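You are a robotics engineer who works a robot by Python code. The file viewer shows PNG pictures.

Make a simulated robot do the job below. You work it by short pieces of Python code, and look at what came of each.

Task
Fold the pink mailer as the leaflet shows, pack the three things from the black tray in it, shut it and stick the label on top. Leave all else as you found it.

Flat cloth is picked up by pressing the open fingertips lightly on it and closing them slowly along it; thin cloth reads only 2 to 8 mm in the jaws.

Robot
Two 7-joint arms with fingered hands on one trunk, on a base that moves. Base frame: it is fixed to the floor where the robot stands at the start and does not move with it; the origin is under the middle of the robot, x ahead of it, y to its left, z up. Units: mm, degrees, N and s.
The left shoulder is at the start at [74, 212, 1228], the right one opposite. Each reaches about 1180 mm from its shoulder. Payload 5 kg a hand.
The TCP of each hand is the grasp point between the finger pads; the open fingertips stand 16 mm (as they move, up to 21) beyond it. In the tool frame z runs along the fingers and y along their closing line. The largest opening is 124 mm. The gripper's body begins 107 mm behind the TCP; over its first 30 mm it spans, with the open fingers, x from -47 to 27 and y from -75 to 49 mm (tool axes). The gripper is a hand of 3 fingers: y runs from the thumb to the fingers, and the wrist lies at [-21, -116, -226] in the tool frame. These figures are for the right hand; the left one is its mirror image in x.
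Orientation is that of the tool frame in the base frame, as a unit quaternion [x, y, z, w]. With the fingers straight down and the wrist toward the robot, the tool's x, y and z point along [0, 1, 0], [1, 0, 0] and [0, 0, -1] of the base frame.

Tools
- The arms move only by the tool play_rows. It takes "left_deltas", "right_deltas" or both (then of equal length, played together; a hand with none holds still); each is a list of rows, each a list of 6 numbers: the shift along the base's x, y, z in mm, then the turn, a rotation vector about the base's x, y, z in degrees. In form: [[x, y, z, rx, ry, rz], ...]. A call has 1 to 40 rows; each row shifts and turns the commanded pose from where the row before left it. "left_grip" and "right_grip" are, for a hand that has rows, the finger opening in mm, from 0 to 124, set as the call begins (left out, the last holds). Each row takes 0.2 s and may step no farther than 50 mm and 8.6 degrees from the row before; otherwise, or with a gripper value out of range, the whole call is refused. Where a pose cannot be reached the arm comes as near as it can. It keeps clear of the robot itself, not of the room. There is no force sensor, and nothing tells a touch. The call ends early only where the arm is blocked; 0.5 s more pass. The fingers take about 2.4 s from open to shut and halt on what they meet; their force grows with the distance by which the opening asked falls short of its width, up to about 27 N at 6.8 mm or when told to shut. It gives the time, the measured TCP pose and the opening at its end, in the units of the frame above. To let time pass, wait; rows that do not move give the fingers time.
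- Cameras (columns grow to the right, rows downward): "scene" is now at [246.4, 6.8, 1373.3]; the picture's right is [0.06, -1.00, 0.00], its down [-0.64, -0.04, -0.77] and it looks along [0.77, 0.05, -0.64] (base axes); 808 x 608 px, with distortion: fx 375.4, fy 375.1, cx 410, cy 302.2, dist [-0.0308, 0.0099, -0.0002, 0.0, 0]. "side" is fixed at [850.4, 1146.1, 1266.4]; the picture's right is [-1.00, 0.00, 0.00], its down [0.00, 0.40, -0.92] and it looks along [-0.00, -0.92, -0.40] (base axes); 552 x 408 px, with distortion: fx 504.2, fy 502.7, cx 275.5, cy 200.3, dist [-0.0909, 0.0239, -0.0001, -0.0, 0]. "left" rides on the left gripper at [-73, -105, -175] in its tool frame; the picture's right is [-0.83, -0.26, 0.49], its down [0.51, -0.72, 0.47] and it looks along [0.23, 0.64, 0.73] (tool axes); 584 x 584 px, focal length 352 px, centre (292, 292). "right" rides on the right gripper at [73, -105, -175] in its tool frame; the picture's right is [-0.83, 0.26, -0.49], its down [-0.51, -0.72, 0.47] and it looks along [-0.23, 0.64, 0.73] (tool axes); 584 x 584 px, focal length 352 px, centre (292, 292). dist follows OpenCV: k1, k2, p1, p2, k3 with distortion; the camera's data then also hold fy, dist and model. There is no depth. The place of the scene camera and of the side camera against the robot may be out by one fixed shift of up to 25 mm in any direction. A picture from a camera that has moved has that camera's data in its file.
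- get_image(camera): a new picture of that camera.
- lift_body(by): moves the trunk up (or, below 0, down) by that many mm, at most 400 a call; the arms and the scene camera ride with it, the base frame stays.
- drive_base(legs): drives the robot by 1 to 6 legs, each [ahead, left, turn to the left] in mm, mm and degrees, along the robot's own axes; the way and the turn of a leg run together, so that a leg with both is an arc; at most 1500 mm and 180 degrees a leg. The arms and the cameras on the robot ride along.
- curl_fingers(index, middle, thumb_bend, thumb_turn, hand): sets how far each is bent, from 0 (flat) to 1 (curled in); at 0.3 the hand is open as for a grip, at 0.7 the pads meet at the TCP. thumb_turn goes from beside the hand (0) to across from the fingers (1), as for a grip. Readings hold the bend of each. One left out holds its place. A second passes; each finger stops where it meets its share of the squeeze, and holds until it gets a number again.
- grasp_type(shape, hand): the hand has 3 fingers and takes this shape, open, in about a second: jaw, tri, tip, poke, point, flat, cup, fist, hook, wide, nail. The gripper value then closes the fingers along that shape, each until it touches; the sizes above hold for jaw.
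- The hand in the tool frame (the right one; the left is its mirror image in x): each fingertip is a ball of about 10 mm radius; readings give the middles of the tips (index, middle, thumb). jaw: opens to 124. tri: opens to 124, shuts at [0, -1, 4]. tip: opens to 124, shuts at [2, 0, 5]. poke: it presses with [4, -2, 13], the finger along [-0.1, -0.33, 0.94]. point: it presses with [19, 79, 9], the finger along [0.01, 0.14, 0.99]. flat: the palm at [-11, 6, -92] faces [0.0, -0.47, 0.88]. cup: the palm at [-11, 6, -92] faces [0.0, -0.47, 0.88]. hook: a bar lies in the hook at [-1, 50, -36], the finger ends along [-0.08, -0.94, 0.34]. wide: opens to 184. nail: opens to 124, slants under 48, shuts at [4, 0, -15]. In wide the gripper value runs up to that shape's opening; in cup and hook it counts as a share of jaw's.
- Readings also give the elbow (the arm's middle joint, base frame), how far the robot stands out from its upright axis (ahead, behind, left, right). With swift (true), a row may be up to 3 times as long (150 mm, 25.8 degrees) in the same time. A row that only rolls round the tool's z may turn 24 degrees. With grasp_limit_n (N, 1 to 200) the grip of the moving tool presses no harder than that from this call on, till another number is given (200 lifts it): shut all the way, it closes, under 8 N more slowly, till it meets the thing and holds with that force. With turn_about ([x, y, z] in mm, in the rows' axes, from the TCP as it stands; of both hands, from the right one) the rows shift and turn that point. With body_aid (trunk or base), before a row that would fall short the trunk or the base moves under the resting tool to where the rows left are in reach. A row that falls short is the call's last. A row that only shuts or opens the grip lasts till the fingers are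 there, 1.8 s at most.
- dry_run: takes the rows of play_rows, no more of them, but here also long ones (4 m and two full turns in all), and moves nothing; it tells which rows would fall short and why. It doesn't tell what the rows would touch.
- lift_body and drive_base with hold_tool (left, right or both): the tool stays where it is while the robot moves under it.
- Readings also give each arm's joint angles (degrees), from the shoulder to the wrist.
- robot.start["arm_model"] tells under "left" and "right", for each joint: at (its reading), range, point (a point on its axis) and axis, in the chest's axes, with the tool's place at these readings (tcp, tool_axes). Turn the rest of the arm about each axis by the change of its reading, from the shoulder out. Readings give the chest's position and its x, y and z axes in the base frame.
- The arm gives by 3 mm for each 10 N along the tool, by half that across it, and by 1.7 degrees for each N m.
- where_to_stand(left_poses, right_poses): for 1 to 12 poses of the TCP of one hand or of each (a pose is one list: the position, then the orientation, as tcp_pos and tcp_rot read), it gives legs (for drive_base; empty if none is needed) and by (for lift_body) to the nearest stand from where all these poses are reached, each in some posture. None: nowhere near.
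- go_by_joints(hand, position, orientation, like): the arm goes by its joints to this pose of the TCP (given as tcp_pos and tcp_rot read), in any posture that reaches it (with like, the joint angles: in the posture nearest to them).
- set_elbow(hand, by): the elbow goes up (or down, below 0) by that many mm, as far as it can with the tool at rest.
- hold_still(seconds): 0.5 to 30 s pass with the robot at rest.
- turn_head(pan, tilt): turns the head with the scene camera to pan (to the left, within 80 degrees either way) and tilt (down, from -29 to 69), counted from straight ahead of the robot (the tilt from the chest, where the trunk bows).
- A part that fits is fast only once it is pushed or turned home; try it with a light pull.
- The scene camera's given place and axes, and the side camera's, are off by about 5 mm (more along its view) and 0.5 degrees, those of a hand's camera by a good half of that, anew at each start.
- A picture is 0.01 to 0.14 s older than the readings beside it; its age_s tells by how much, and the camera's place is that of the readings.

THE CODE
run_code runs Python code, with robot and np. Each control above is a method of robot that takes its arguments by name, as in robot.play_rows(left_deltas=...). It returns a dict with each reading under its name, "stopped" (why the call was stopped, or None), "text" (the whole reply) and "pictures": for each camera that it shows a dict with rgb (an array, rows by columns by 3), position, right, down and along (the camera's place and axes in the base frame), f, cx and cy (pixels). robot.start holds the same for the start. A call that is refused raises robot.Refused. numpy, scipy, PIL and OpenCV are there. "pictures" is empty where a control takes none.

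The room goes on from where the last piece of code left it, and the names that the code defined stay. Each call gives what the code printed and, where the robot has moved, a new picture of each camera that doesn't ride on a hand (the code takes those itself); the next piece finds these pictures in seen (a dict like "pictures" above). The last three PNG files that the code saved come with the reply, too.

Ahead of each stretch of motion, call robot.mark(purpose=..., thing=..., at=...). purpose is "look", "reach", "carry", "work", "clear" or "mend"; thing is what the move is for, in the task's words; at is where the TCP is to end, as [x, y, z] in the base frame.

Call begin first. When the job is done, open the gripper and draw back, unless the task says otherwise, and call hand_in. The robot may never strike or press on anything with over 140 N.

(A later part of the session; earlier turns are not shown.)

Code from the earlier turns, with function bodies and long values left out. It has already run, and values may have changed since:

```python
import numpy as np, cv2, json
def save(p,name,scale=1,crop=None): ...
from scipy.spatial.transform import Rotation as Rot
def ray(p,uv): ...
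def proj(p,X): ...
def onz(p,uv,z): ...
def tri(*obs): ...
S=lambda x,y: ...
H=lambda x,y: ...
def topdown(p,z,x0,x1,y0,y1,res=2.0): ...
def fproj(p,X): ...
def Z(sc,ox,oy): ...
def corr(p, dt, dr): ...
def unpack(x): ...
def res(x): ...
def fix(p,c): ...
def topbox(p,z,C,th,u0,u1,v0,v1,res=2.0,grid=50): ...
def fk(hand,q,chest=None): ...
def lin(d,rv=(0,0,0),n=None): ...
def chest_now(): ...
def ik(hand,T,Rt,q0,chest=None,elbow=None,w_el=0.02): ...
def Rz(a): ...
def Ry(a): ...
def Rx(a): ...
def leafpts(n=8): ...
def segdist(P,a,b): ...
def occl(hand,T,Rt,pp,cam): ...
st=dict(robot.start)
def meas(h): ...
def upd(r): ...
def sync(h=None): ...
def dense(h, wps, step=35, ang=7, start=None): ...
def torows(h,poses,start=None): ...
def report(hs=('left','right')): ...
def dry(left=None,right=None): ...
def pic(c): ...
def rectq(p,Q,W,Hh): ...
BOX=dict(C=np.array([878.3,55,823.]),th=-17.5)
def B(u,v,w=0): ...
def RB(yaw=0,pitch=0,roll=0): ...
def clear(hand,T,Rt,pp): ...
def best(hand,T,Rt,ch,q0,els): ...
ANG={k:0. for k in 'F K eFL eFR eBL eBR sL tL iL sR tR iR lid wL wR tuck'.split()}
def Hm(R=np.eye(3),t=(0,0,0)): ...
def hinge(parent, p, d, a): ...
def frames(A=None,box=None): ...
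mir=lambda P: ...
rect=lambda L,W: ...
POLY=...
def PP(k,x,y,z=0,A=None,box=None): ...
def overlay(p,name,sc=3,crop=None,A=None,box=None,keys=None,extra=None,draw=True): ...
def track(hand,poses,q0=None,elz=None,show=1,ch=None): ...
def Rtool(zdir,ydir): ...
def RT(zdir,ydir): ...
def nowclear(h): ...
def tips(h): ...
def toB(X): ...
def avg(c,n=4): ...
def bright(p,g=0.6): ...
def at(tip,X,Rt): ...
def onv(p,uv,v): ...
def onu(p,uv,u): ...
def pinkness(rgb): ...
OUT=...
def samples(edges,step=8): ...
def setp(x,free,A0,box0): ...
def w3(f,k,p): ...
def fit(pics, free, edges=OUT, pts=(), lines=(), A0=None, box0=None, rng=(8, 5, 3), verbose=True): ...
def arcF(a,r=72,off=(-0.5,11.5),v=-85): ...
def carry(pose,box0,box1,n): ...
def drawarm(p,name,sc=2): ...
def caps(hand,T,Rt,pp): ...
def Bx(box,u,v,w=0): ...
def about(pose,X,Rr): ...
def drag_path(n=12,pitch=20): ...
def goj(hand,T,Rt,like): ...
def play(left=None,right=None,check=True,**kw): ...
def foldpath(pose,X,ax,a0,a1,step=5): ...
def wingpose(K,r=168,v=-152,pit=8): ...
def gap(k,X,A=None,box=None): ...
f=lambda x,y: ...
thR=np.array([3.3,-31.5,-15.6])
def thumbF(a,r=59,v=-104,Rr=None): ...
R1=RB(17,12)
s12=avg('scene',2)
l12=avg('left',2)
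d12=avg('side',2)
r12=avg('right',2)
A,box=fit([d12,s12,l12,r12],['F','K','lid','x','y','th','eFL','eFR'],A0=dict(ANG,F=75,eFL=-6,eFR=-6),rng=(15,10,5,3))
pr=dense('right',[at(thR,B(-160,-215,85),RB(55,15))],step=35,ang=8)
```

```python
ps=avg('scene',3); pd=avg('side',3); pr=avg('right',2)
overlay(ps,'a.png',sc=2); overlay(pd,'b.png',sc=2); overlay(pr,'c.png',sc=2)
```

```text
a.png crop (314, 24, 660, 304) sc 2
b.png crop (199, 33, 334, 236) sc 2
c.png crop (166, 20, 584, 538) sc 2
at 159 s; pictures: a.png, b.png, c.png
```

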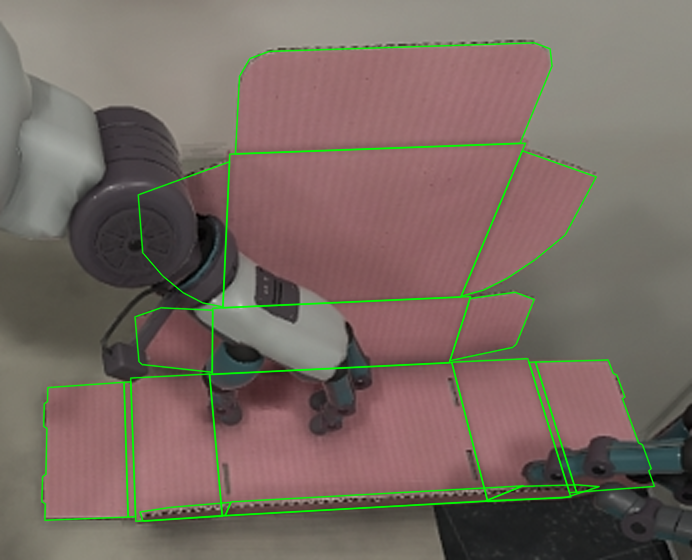

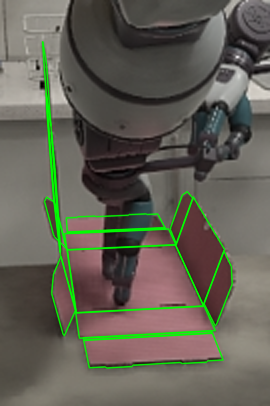

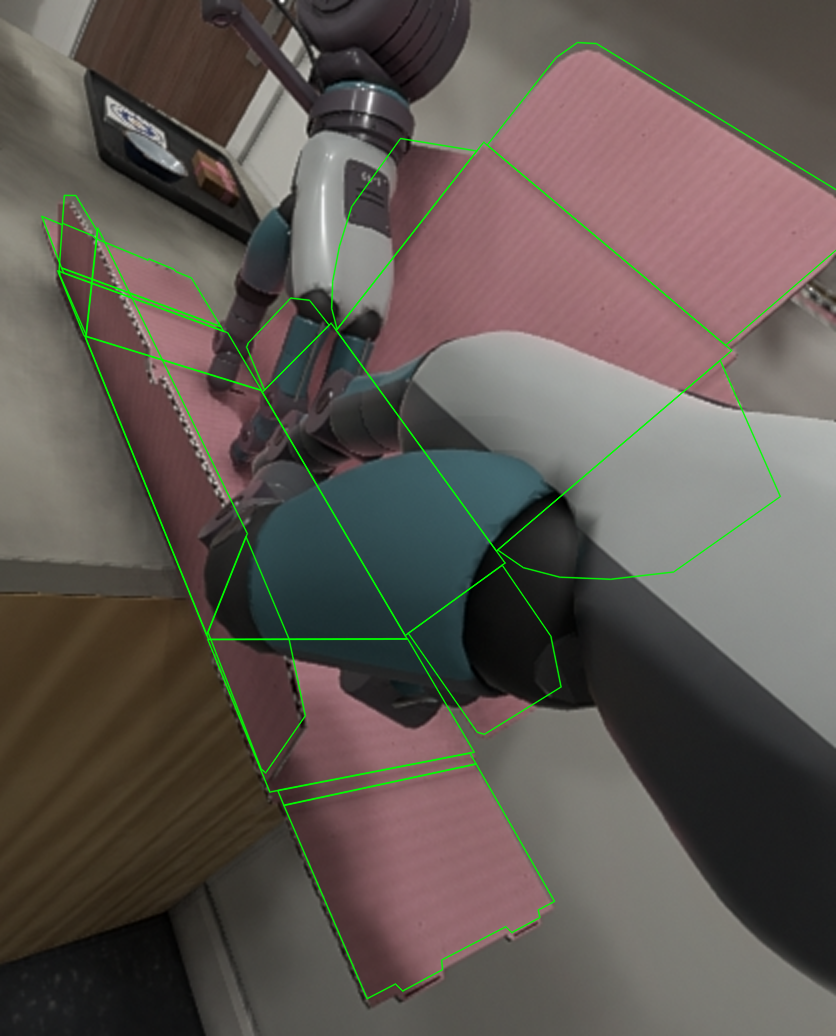

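```python
save(ps,'a.png',1.6); save(pd,'b.png',2)
for e in (0,30,60,90,110,135):
    A=dict(ANG); A['eFR']=e; A['eBR']=e
    print(e,toB(PP('eFR',50,-45,-13,A)).round(0),toB(PP('eFR',72,-5,0,A)).round(0),toB(PP('eFR',72,-57,0,A)).round(0),'|',toB(PP('eBR',50,45,-13,A)).round(0),toB(PP('eBR',72,5,0,A)).round(0),toB(PP('eBR',72,57,0,A)).round(0))
print([toB(t).round(0) for t in tips('left')],[toB(t).round(0) for t in tips('right')])
```

```text
0 [-104. -166.   38.] [ -79. -188.    5.] [ -96. -188.   54.] | [  99. -166.   41.] [  78. -188.    5.] [  89. -188.   56.]
30 [ -79. -166.   47.] [ -45. -178.   17.] [ -62. -178.   66.] | [  73. -166.   47.] [  43. -178.   12.] [  54. -178.   63.]
60 [ -57. -152.   55.] [ -20. -152.   25.] [ -37. -152.   74.] | [  50. -152.   52.] [  17. -152.   18.] [  28. -152.   69.]
90 [ -45. -129.   59.] [ -11. -116.   29.] [ -28. -116.   78.] | [  37. -129.   54.] [   8. -116.   20.] [  18. -116.   71.]
110 [ -43. -111.   59.] [-15. -91.  27.] [-32. -91.  76.] | [  36. -111.   55.] [ 12. -91.  19.] [ 23. -91.  70.]
135 [-50. -90.  57.] [-31. -65.  22.] [-48. -65.  71.] | [ 43. -90.  53.] [ 28. -65.  15.] [ 39. -65.  66.]
[array([ 5., 21., 12.]), array([30., 17., 14.]), array([ 21., 100.,  12.])] [array([-108., -115.,  100.]), array([-141., -219.,  139.]), array([-140., -151.,  121.])]
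at 159 s; pictures: a.png, b.png
```

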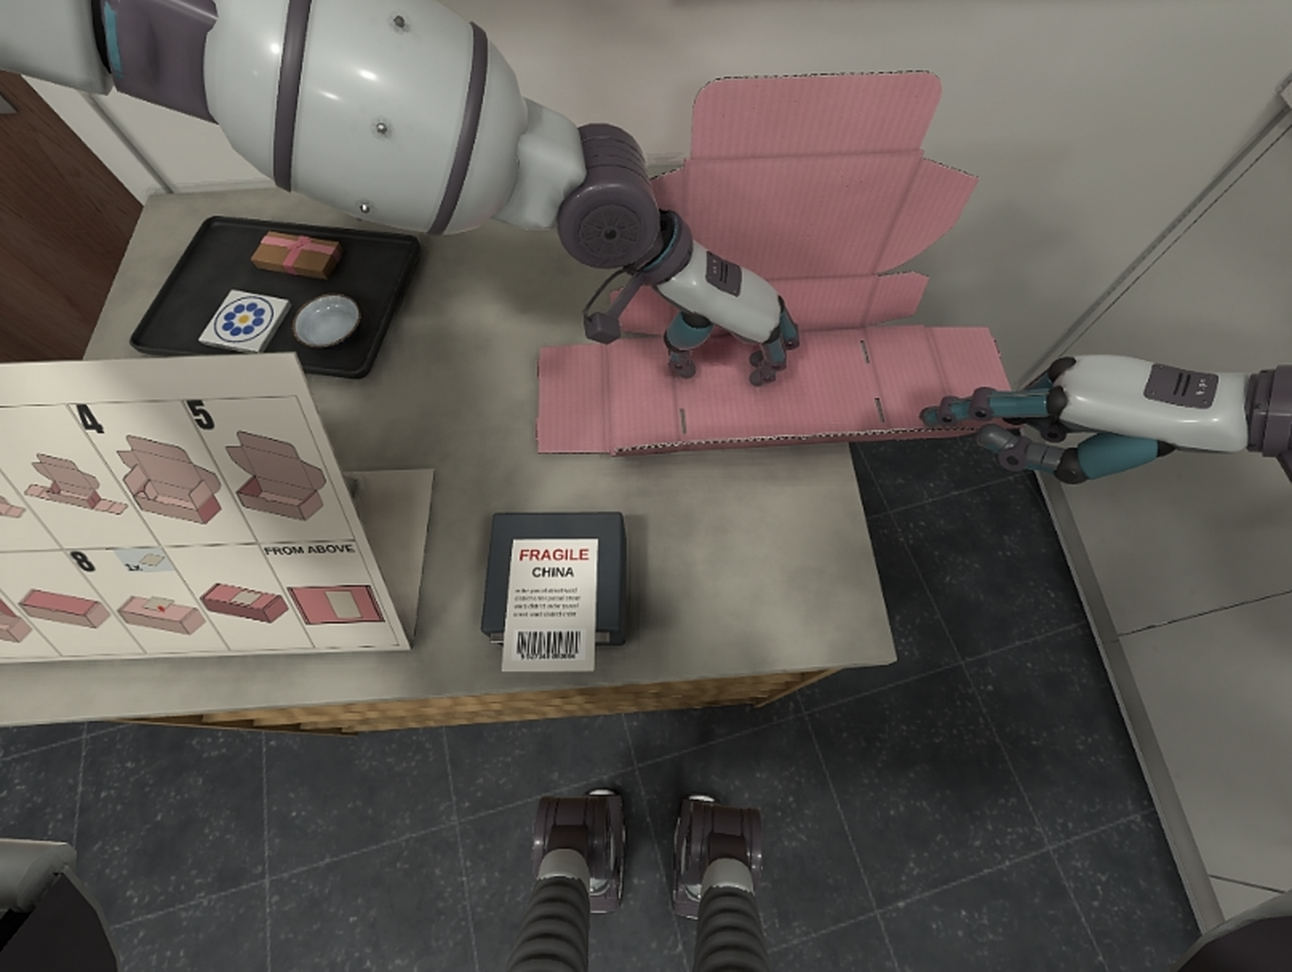

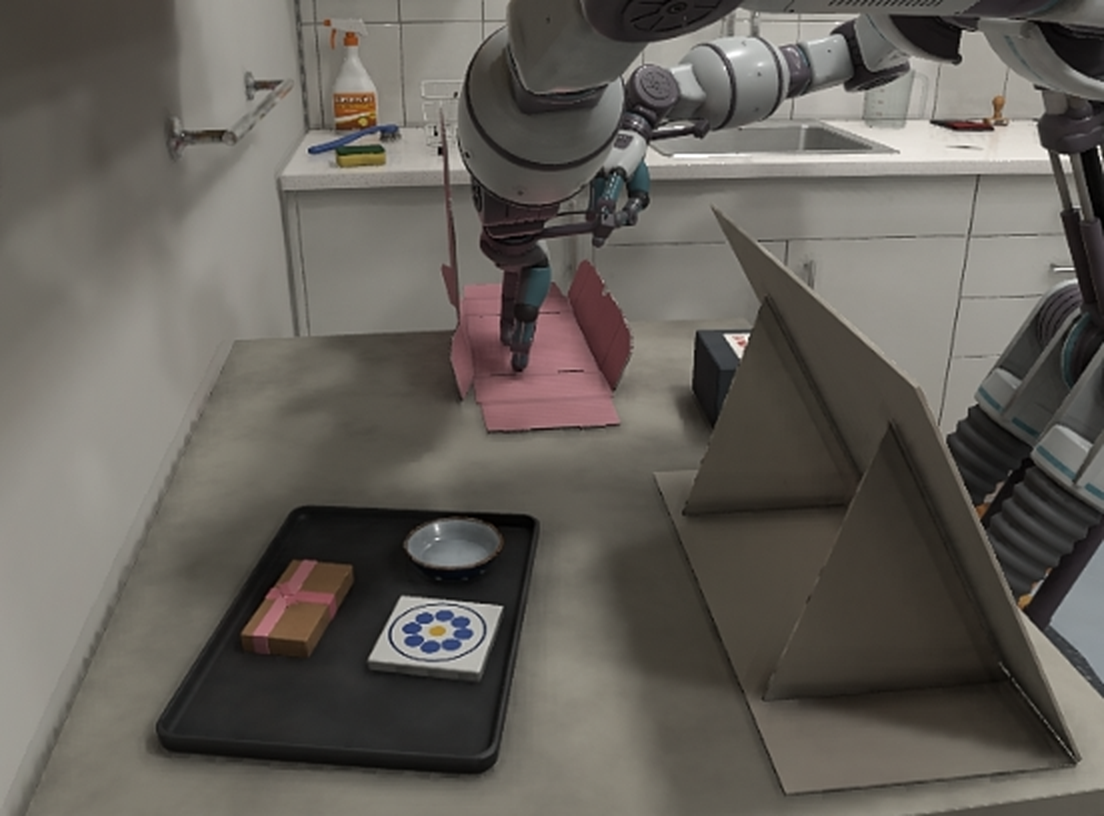

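```python
print(onz(ps,(1030/1.6,470/1.6),0),onz(ps,(1200/1.6,850/1.6),0))
ixR=np.array([18.6,80.8,-2.0]); ixL=ixR*[-1,1,1]
def earpath(k,Rt,tip,e0,e1,s=50,h=45,lean=10,off=13,step=12,A0=None,Rt1=None):
    A0=A0 or ANG; w='F' if k[1]=='F' else 'K'; sg=np.sign(POLY[k][1][1]); out=[]
    n=int(np.ceil((e1-e0)/step))
    for i,e in enumerate(np.linspace(e0,e1,n+1)):
        A=dict(A0); A[k]=e; A[w]=A0[w]+lean*(-np.cos(np.radians(e)))*(-1)*max(e,0)/135*1.41
        Rr=Rt if Rt1 is None else Rot.from_rotvec(Rot.from_matrix(Rt1@Rt.T).as_rotvec()*i/n).as_matrix()@Rt
        out.append(at(tip,PP(k,s,sg*h,-off,A),Rr))
    return out
Re=RB(78,16)
pf=earpath('eFR',Re,ixR,-12,135,h=42)
print([toB(p+Rr@ixR).round(0).tolist() for p,Rr in pf])
pb=earpath('eBR',Re,ixR,-24,135,h=42)
print([toB(p+Rr@ixR).round(0).tolist() for p,Rr in pb])
app=dense('right',[at(ixR,B(-128,-150,88),RB(66,16)),at(ixR,B(-130,-162,52),RB(76,16)),pf[0]],step=25)
o=track('right',app+pf[1:],show=3)
mid=dense('right',[at(ixR,B(-45,-150,60),Re),at(ixR,B(0,-190,58),Re),at(ixR,B(85,-210,46),Re),at(ixR,B(125,-200,42),Re),pb[0]],start=pf[-1],step=30)
o=track('right',mid+pb[1:],q0=o[-1][0],show=3)
```

```text
[1212.  -927.8    0. ] [  355.  -1109.9     0. ]
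[[-113.0, -162.0, 32.0], [-104.0, -166.0, 35.0], [-94.0, -168.0, 39.0], [-83.0, -167.0, 42.0], [-73.0, -165.0, 45.0], [-64.0, -161.0, 47.0], [-56.0, -155.0, 50.0], [-50.0, -147.0, 52.0], [-46.0, -139.0, 54.0], [-44.0, -129.0, 56.0], [-44.0, -119.0, 58.0], [-47.0, -109.0, 59.0], [-52.0, -99.0, 59.0], [-59.0, -90.0, 58.0]]
[[117.0, -156.0, 34.0], [109.0, -162.0, 36.0], [99.0, -166.0, 38.0], [89.0, -168.0, 40.0], [78.0, -167.0, 42.0], [68.0, -165.0, 44.0], [58.0, -161.0, 45.0], [50.0, -155.0, 47.0], [43.0, -148.0, 48.0], [39.0, -139.0, 50.0], [37.0, -129.0, 51.0], [37.0, -119.0, 53.0], [40.0, -109.0, 55.0], [45.0, -99.0, 56.0], [51.0, -90.0, 56.0]]
0 [ 764. -325.  894.] [ -9.  71.  14. 121. 111. -49. -62.] 0.0 [ 308. -648. 1147.] {}
3 [ 777. -357.  851.] [ 10.  69.  -4. 108. 118. -64. -81.] 0.0 [ 355. -640. 1117.] {}
6 [ 806. -357.  834.] [ 21.  67. -13. 103. 117. -68. -83.] 0.0 [ 386. -629. 1095.] {}
9 [ 837. -353.  844.] [ 28.  65. -17. 100. 116. -70. -81.] 0.0 [ 413. -621. 1084.] {}
12 [ 858. -333.  851.] [ 34.  63. -21.  99. 114. -70. -78.] 0.0 [ 435. -613. 1075.] {}
15 [ 860. -304.  857.] [ 36.  62. -23. 102. 112. -68. -75.] 0.0 [ 443. -609. 1070.] {}
18 [ 842. -276.  857.] [ 34.  63. -24. 106. 111. -65. -72.] 0.0 [ 435. -611. 1071.] {}
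0 [ 849. -296.  858.] [ 34.  63. -22. 104. 112. -67. -74.] 0.0 [ 436. -612. 1073.] {}
3 [ 879. -346.  858.] [ 38.  62. -22.  96. 114. -73. -78.] 0.0 [ 451. -608. 1072.] {}
6 [ 941. -372.  853.] [ 49.  57. -28.  83. 113. -78. -82.] 0.0 [ 506. -585. 1061.] {}
9 [1018. -371.  843.] [ 61.  50. -35.  68. 111. -82. -86.] 0.0 [ 582. -544. 1057.] {}
12 [1024. -322.  833.] [ 61.  48. -38.  71. 110. -78. -83.] 0.0 [ 590. -534. 1050.] {}
15 [ 998. -336.  839.] [ 58.  51. -35.  76. 111. -78. -82.] 0.0 [ 563. -552. 1052.] {}
18 [ 966. -333.  844.] [ 53.  54. -33.  82. 111. -76. -80.] 0.0 [ 534. -568. 1053.] {}
21 [ 945. -314.  848.] [ 50.  56. -32.  88. 111. -73. -77.] 0.0 [ 517. -577. 1054.] {}
24 [ 942. -284.  854.] [ 51.  55. -33.  91. 110. -71. -74.] 0.0 [ 520. -574. 1052.] {}
26 [ 951. -263.  854.] [ 52.  54. -35.  91. 109. -70. -73.] 0.0 [ 533. -566. 1048.] {}
at 159 s; pictures: none, as the robot has not moved
```

```python
robot.mark(purpose='work',thing="mailer's right front ear",at=[float(x) for x in pf[-1][0]])
r=play(right=app+pf[1:])
ps=avg('scene',3); pd=avg('side',3); pr=avg('right',2)
A=dict(ANG); A['eFR']=135; A['F']=61
overlay(ps,'a.png',sc=4,A=A,crop=(440,170,680,320)); overlay(pd,'b.png',sc=5,A=A,crop=(200,80,340,230)); overlay(pr,'c.png',sc=2,A=A)
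```

```text
right tcp [ 842.5 -279.8  858.5] err [ 0.6 -3.3  1.3] [-0.1  0.1  0.2] grip 0.0 elbow [432.3, -596.4, 1044.5] q [31.4, 59.5, -18.2, 106.0, 108.0, -69.0, -70.7]
a.png crop (440, 170, 680, 320) sc 4
b.png crop (200, 80, 340, 230) sc 5
c.png crop (212, 24, 584, 584) sc 2
at 163 s; pictures: scene, side, a.png, b.png, c.png
```

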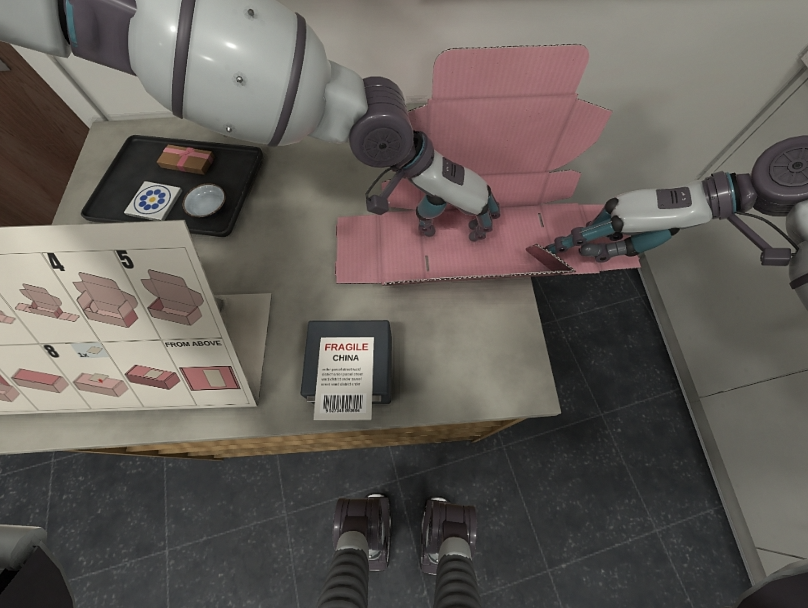

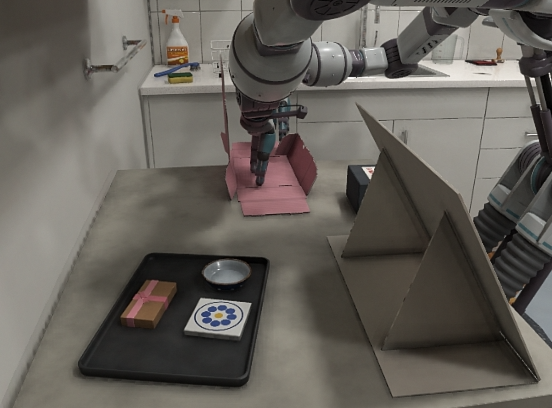

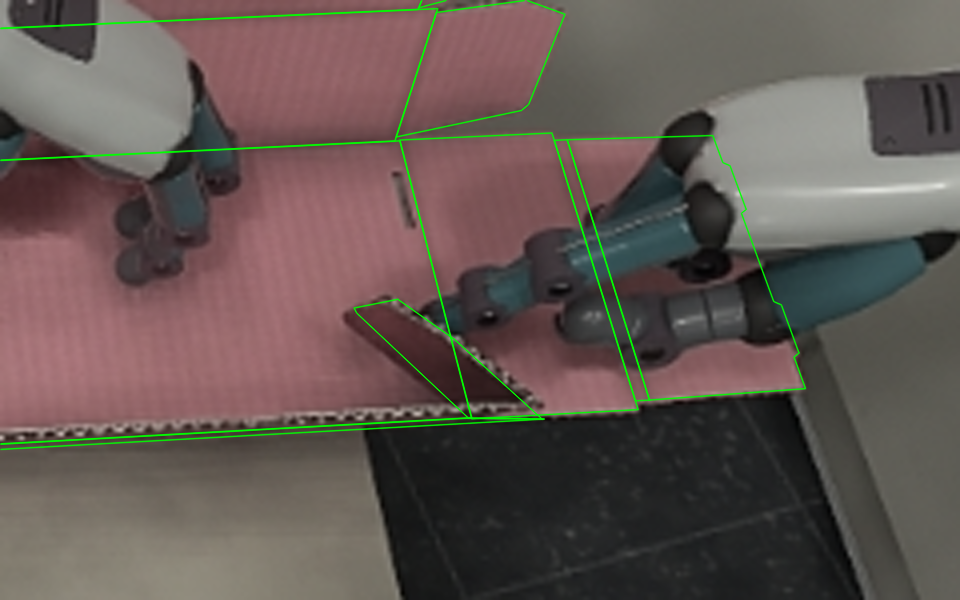

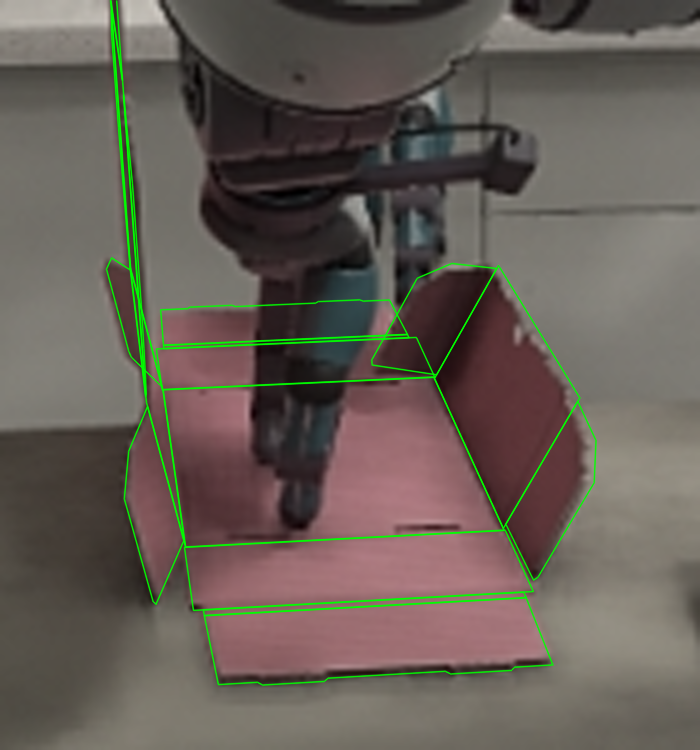

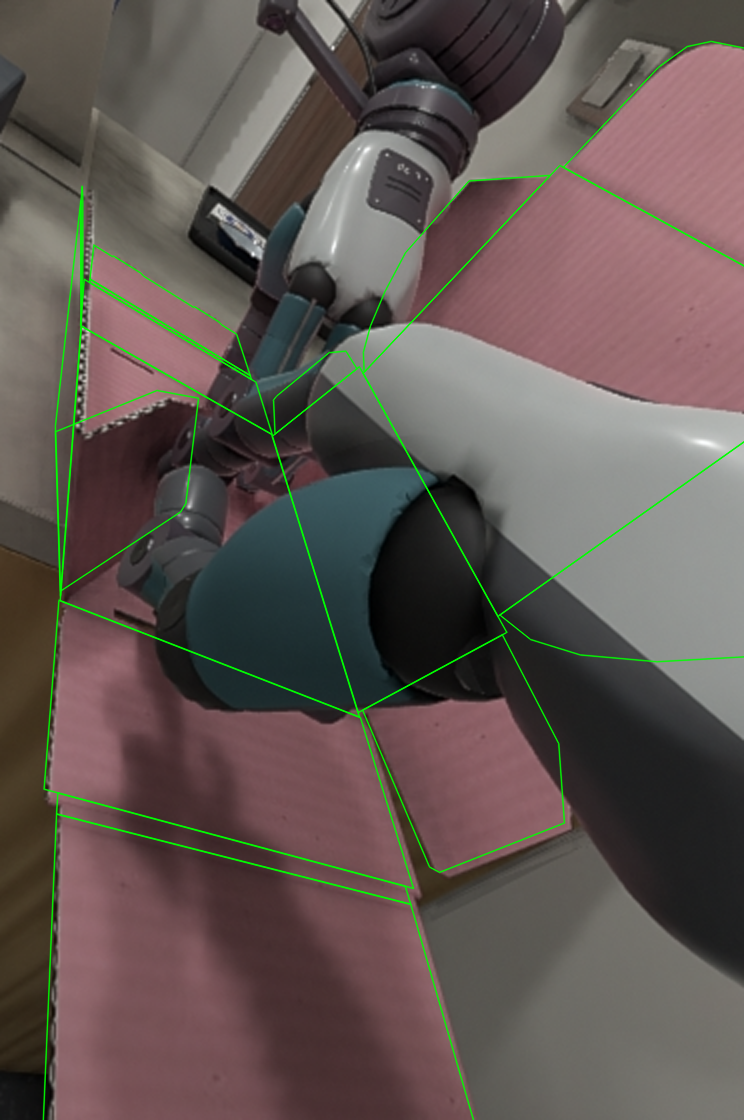

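```python
robot.mark(purpose='work',thing="mailer's right back ear",at=[float(x) for x in pb[-1][0]])
mid=dense('right',[at(ixR,B(-46,-120,58),Re),at(ixR,B(-40,-160,58),Re),at(ixR,B(5,-192,55),Re),at(ixR,B(80,-210,46),Re),at(ixR,B(118,-204,42),Re),at(ixR,B(126,-180,38),Re),pb[0]],step=32)
pb2=earpath('eBR',Re,ixR,-24,133,h=42,lean=8)
r=play(right=mid+pb2[1:])
ps=avg('scene',3); pd=avg('side',3); pr=avg('right',2)
A=dict(ANG); A['eFR']=70; A['eBR']=135; A['K']=71
overlay(ps,'a.png',sc=4,A=A,crop=(440,130,680,320)); overlay(pd,'b.png',sc=5,A=A,crop=(200,80,340,230)); overlay(pr,'c.png',sc=2,A=A)
```

```text
right tcp [ 948.1 -266.7  855.6] err [-0.1 -1.4  2. ] [-0.1  0.2  0.3] grip 0.0 elbow [526.0, -544.2, 1011.4] q [47.5, 49.3, -24.9, 91.3, 103.2, -76.7, -71.0]
a.png crop (440, 130, 680, 320) sc 4
b.png crop (200, 80, 340, 230) sc 5
c.png crop (0, 0, 584, 584) sc 2
at 169 s; pictures: scene, side, a.png, b.png, c.png
```

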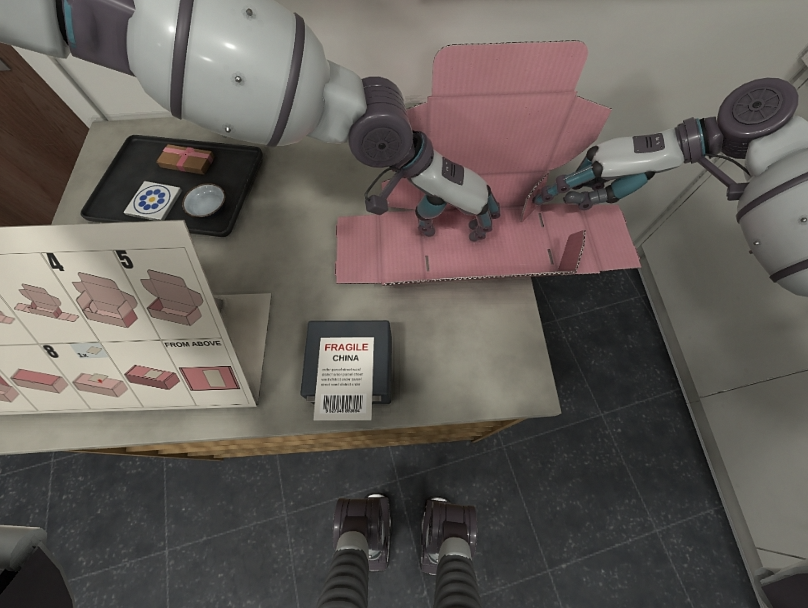

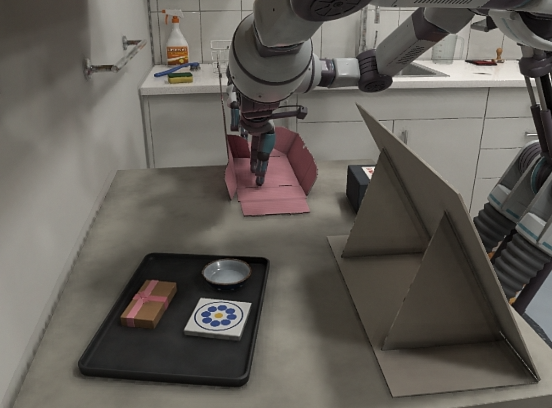

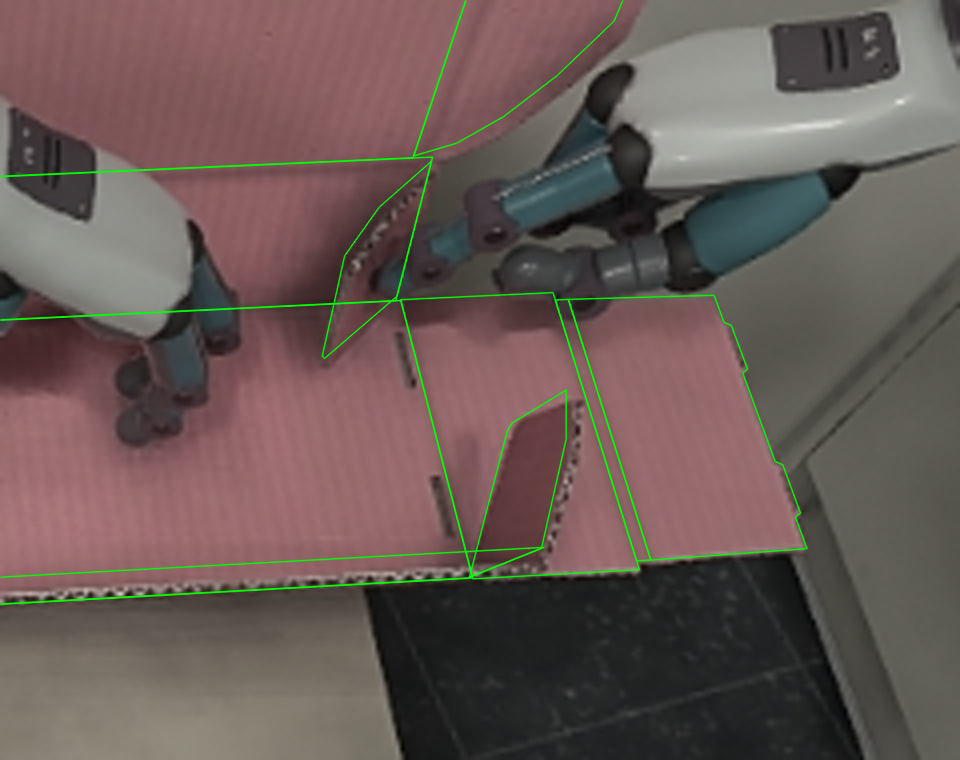

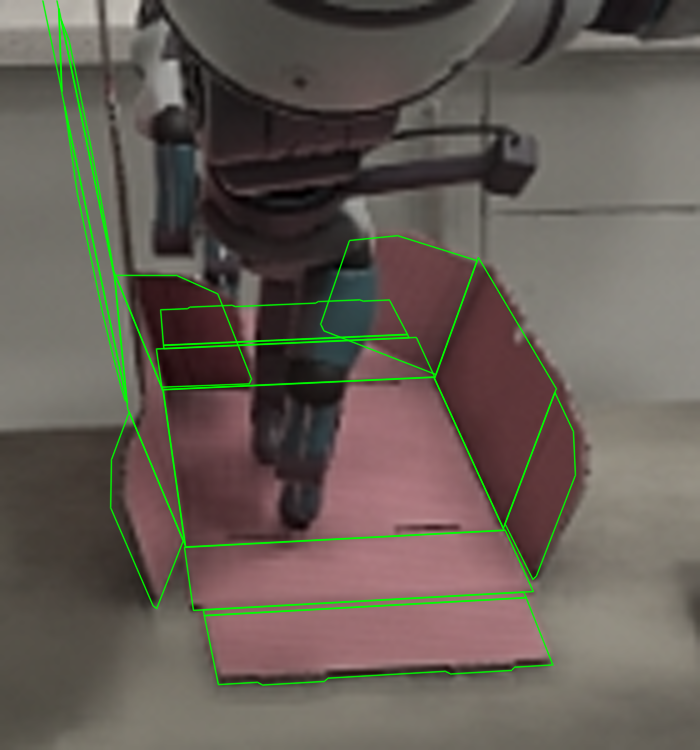

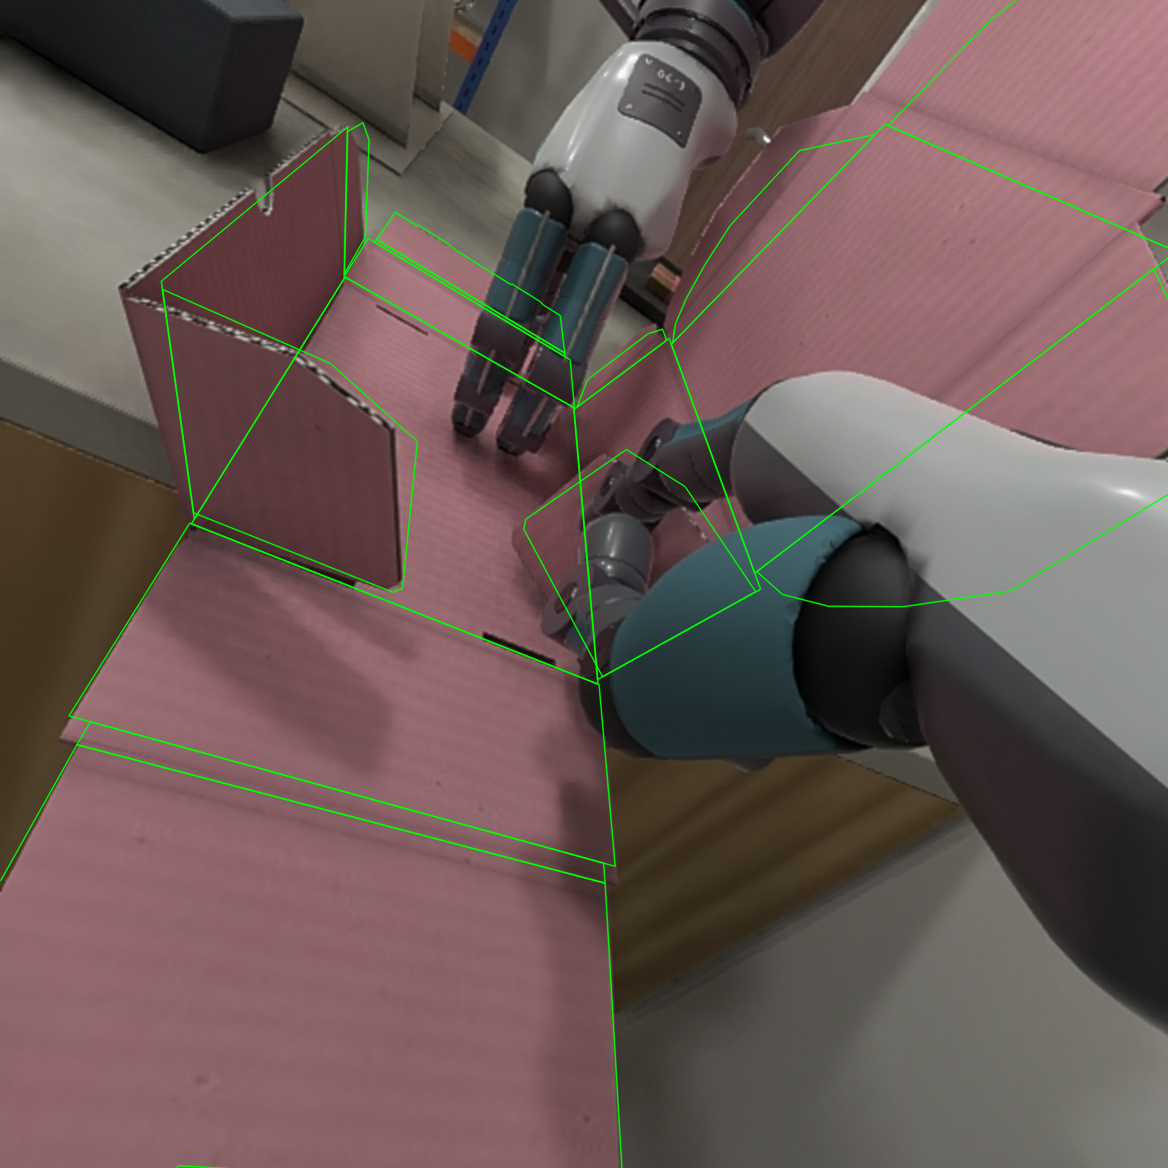

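```python
A=dict(ANG); A.update(eFR=68,eBR=135,F=62,K=77)
A,box=fit([ps,pd,pr],['x','y','th','F','K','lid','eFR','sR'],A,BOX)
Rs=RB(28,44)
def sideR(a,r=58,u=-55,Rr=None,ex=11):
    a_=np.radians(a); off=13+ex*max(np.cos(a_),0)
    return at(ixR,B(u,-118.5-r*np.cos(a_)-off*np.sin(a_),r*np.sin(a_)-off*np.cos(a_)),Rs if Rr is None else Rr)
w1=dense('right',[at(ixR,B(38,-122,55),Re),at(ixR,B(30,-172,58),RB(74,18)),at(ixR,B(-40,-198,52),RB(52,28)),at(ixR,B(-100,-195,36),RB(34,40)),at(ixR,B(-112,-188,0),Rs),at(ixR,B(-100,-182,-28),Rs),sideR(-2)],step=32)
w2=[sideR(a) for a in np.arange(8,97,8)]
o=track('right',w1+w2,show=3)
for (p,Rr) in (w1+w2)[::3]: print(toB(p+Rr@ixR).round(0),toB(p+Rr@[24,40,-34]).round(0),toB(p+Rr@[73,-105,-175]).round(0),toB(p+Rr@[-21,-116,-226]).round(0))
```

```text
Traceback (most recent call last):
  File "code80", line 2, in <module>
    A,box=fit([ps,pd,pr],['x','y','th','F','K','lid','eFR','sR'],A,BOX)
          ~~~^^^^^^^^^^^^^^^^^^^^^^^^^^^^^^^^^^^^^^^^^^^^^^^^^^^^^^^^^^
  File "code32", line 26, in fit
    A0=dict(A0 or ANG); box0=box0 or BOX; Sx=samples(edges); x=np.zeros(len(free))
                                             ~~~~~~~^^^^^^^
  File "code32", line 7, in samples
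    for i,j in es:
               ^^
TypeError: 'int' object is not iterable
at 169 s; pictures: none, as the robot has not moved
```

```python
print(OUT)
A=dict(ANG); A.update(eFR=68,eBR=135,F=62,K=77)
A,box=fit([ps,pd,pr],['x','y','th','F','K','lid','sR'],A0=A,box0=BOX)
Rs=RB(28,44)
def sideR(a,r=58,u=-55,Rr=None,ex=11):
    a_=np.radians(a); off=13+ex*max(np.cos(a_),0)
    return at(ixR,B(u,-118.5-r*np.cos(a_)-off*np.sin(a_),r*np.sin(a_)-off*np.cos(a_)),Rs if Rr is None else Rr)
w1=dense('right',[at(ixR,B(38,-122,55),Re),at(ixR,B(30,-172,58),RB(74,18)),at(ixR,B(-40,-198,52),RB(52,28)),at(ixR,B(-100,-195,36),RB(34,40)),at(ixR,B(-112,-188,0),Rs),at(ixR,B(-100,-182,-28),Rs),sideR(-2)],step=32)
w2=[sideR(a) for a in np.arange(8,97,8)]
o=track('right',w1+w2,show=3)
for (p,Rr) in (w1+w2)[::3]: print(toB(p+Rr@ixR).round(0),toB(p+Rr@[24,40,-34]).round(0),toB(p+Rr@[73,-105,-175]).round(0),toB(p+Rr@[-21,-116,-226]).round(0))
```

```text
{'F': [(1, 2)], 'eFL': [(2, 3), (3, 4), (4, 5)], 'eFR': [(2, 3), (3, 4), (4, 5)], 'eBL': [(2, 3), (3, 4), (4, 5)], 'eBR': [(2, 3), (3, 4), (4, 5)], 'iL': [(0, 1), (5, 6), (10, 11)], 'iR': [(0, 1), (5, 6), (10, 11)], 'tuck': [(0, 1), (3, 4), (6, 7)], 'wL': [(3, 4), (4, 5), (5, 6)], 'wR': [(3, 4), (4, 5), (5, 6)]}
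pose [ 878.  -102.2  823. ] 6.86 {'F': 67.6, 'K': 76.6, 'lid': 10.1, 'sR': -0.4} rms 0.29 [100, 79, 64]
0 [ 945. -281.  854.] [ 47.  50. -24.  91. 104. -77. -72.] 0.0 [ 518. -549. 1013.] {}
3 [ 934. -347.  854.] [ 41.  52. -16.  88. 107. -78. -76.] 0.0 [ 485. -565. 1017.] {}
6 [ 864. -367.  840.] [ 14.  54.   3. 100. 112. -61. -73.] 0.0 [ 353. -583. 1011.] {}
9 [ 805. -367.  820.] [ -7.  49.  15. 109. 119. -45. -79.] 0.0 [ 238. -562. 1006.] {}
12 [ 761. -355.  785.] [-17.  41.  17. 112. 130. -34. -95.] 0.0 [ 159. -513.  991.] {}
15 [ 786. -336.  738.] [ -11.   38.    9.  106.  134.  -31. -103.] 0.0 [ 180. -492.  958.] {}
18 [ 809. -335.  759.] [ -9.  40.   9. 108. 132. -30. -98.] 0.0 [ 197. -503.  959.] {}
21 [ 808. -331.  786.] [-10.  41.  10. 111. 130. -28. -94.] 0.0 [ 193. -512.  970.] {}
24 [ 806. -315.  810.] [-12.  42.  11. 115. 127. -25. -90.] 0.0 [ 190. -520.  979.] {}
27 [ 803. -289.  823.] [-12.  43.   9. 119. 124. -21. -86.] 0.0 [ 191. -526.  986.] {}
28 [ 802. -280.  824.] [-12.  44.   8. 120. 123. -20. -85.] 0.0 [ 192. -527.  987.] {}
[  43. -107.   55.] [  28. -153.   74.] [ -57. -317.  170.] [  30. -360.  216.]
[  30. -172.   58.] [  11. -217.   76.] [ -86. -378.  165.] [  -3. -429.  210.]
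[ -22. -190.   53.] [ -54. -230.   65.] [-198. -365.  129.] [-136. -442.  171.]
[ -69. -196.   44.] [-111. -227.   48.] [-290. -327.   83.] [-253. -421.  120.]
[-106. -191.   18.] [-153. -213.   14.] [-351. -276.   22.] [-339. -378.   53.]
[ -78. -179.  -27.] [-126. -198.  -32.] [-327. -250.  -32.] [-321. -353.   -3.]
[ -55. -181.   -7.] [-103. -200.  -12.] [-305. -252.  -11.] [-299. -355.   18.]
[ -55. -177.   21.] [-103. -196.   16.] [-305. -248.   16.] [-299. -351.   45.]
[ -55. -160.   44.] [-103. -179.   39.] [-305. -231.   40.] [-299. -334.   69.]
[ -55. -134.   57.] [-103. -153.   52.] [-305. -205.   53.] [-299. -308.   82.]
at 169 s; pictures: none, as the robot has not moved
```

```python
robot.mark(purpose='work',thing="mailer's right side wall",at=[float(x) for x in w2[-1][0]])
r=play(right=w1+w2[:5])
ps=avg('scene',3); pd=avg('side',3); pr=avg('right',2)
ANG.update(eFR=68,eBR=68,F=62,K=77)
A=dict(ANG); A['sR']=42
overlay(ps,'a.png',sc=4,A=A,crop=(440,130,700,320)); overlay(pd,'b.png',sc=5,A=A,crop=(200,80,340,230)); overlay(pr,'c.png',sc=2,A=A)
```

```text
right tcp [ 808.9 -332.7  785.1] err [ 0.5 -1.2 -1.2] [-0.2 -0.1 -0. ] grip 0.0 elbow [186.3, -474.4, 940.1] q [-8.9, 35.0, 14.0, 110.8, 120.2, -33.3, -87.7]
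a.png crop (440, 130, 700, 320) sc 4
b.png crop (200, 80, 340, 230) sc 5
c.png crop (0, 0, 463, 285) sc 2
at 174 s; pictures: scene, side, a.png, b.png, c.png
```

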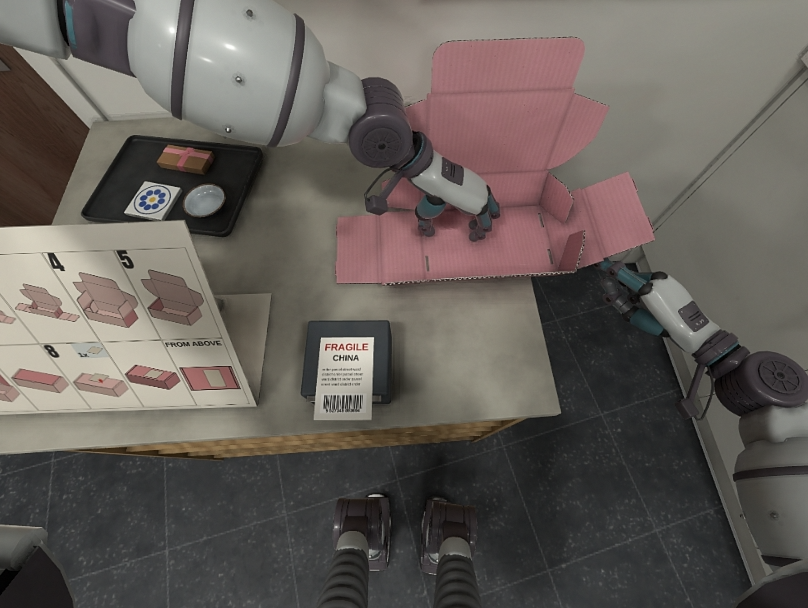

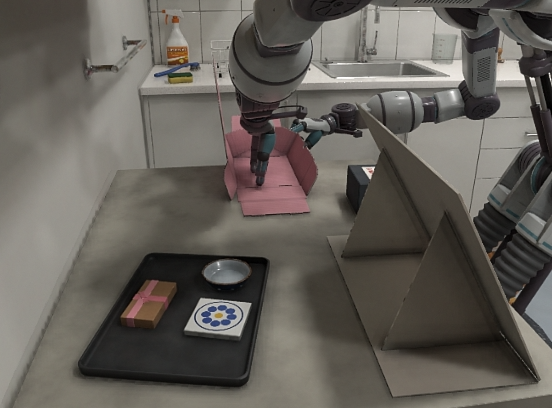

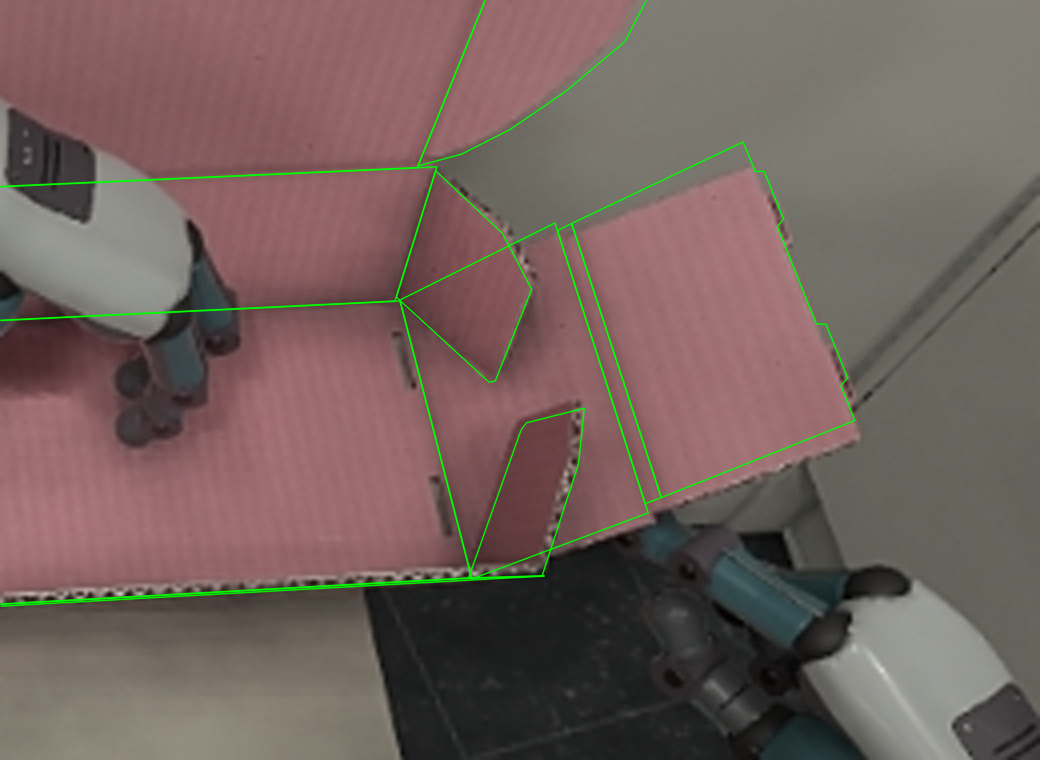

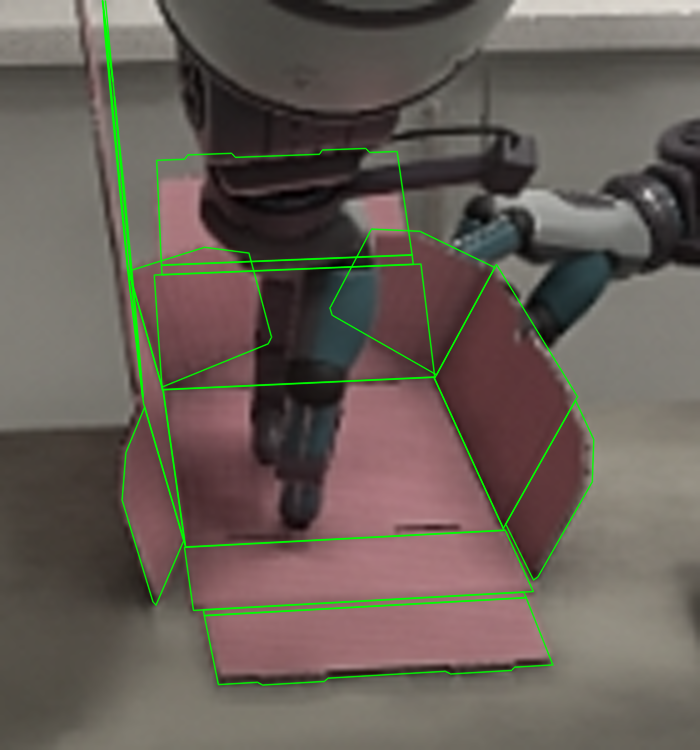

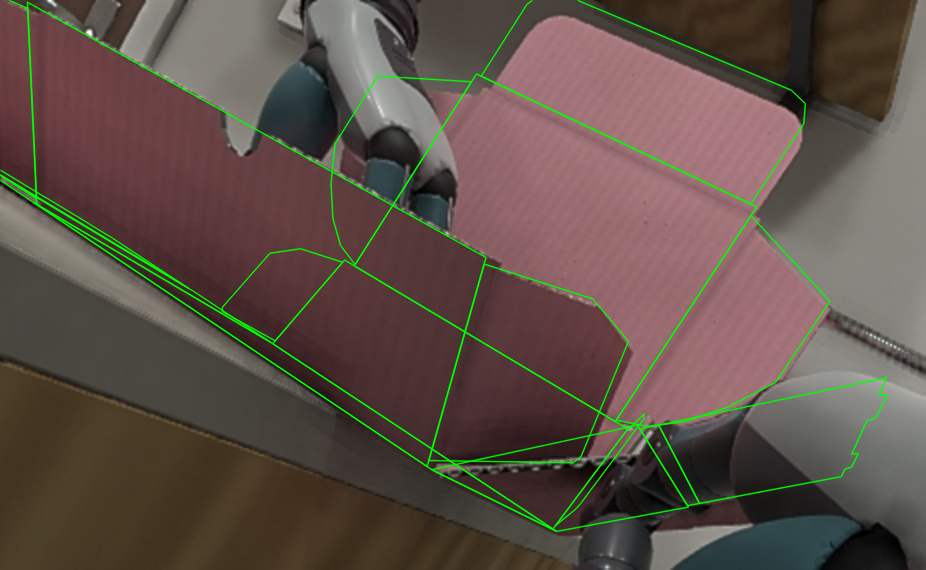

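```python
w3_=[sideR(a) for a in (47,54,61,68,75,82,88)]
r=play(right=w3_)
ps=avg('scene',3); pd=avg('side',3); pr=avg('right',2)
A=dict(ANG); A.update(sR=87,eFR=88,eBR=88,K=72)
overlay(ps,'a.png',sc=4,A=A,crop=(440,130,700,320)); overlay(pd,'b.png',sc=5,A=A,crop=(200,80,340,230)); overlay(pr,'c.png',sc=2,A=A)
```

```text
right tcp [ 802.1 -289.9  823. ] err [-1.2 -0.9  0.1] [-0.1 -0.  -0.3] grip 0.0 elbow [184.0, -500.2, 965.0] q [-11.3, 39.0, 11.0, 119.0, 115.9, -24.5, -80.3]
a.png crop (440, 130, 700, 320) sc 4
b.png crop (200, 80, 340, 230) sc 5
c.png crop (0, 27, 446, 332) sc 2
at 176 s; pictures: scene, side, a.png, b.png, c.png
```

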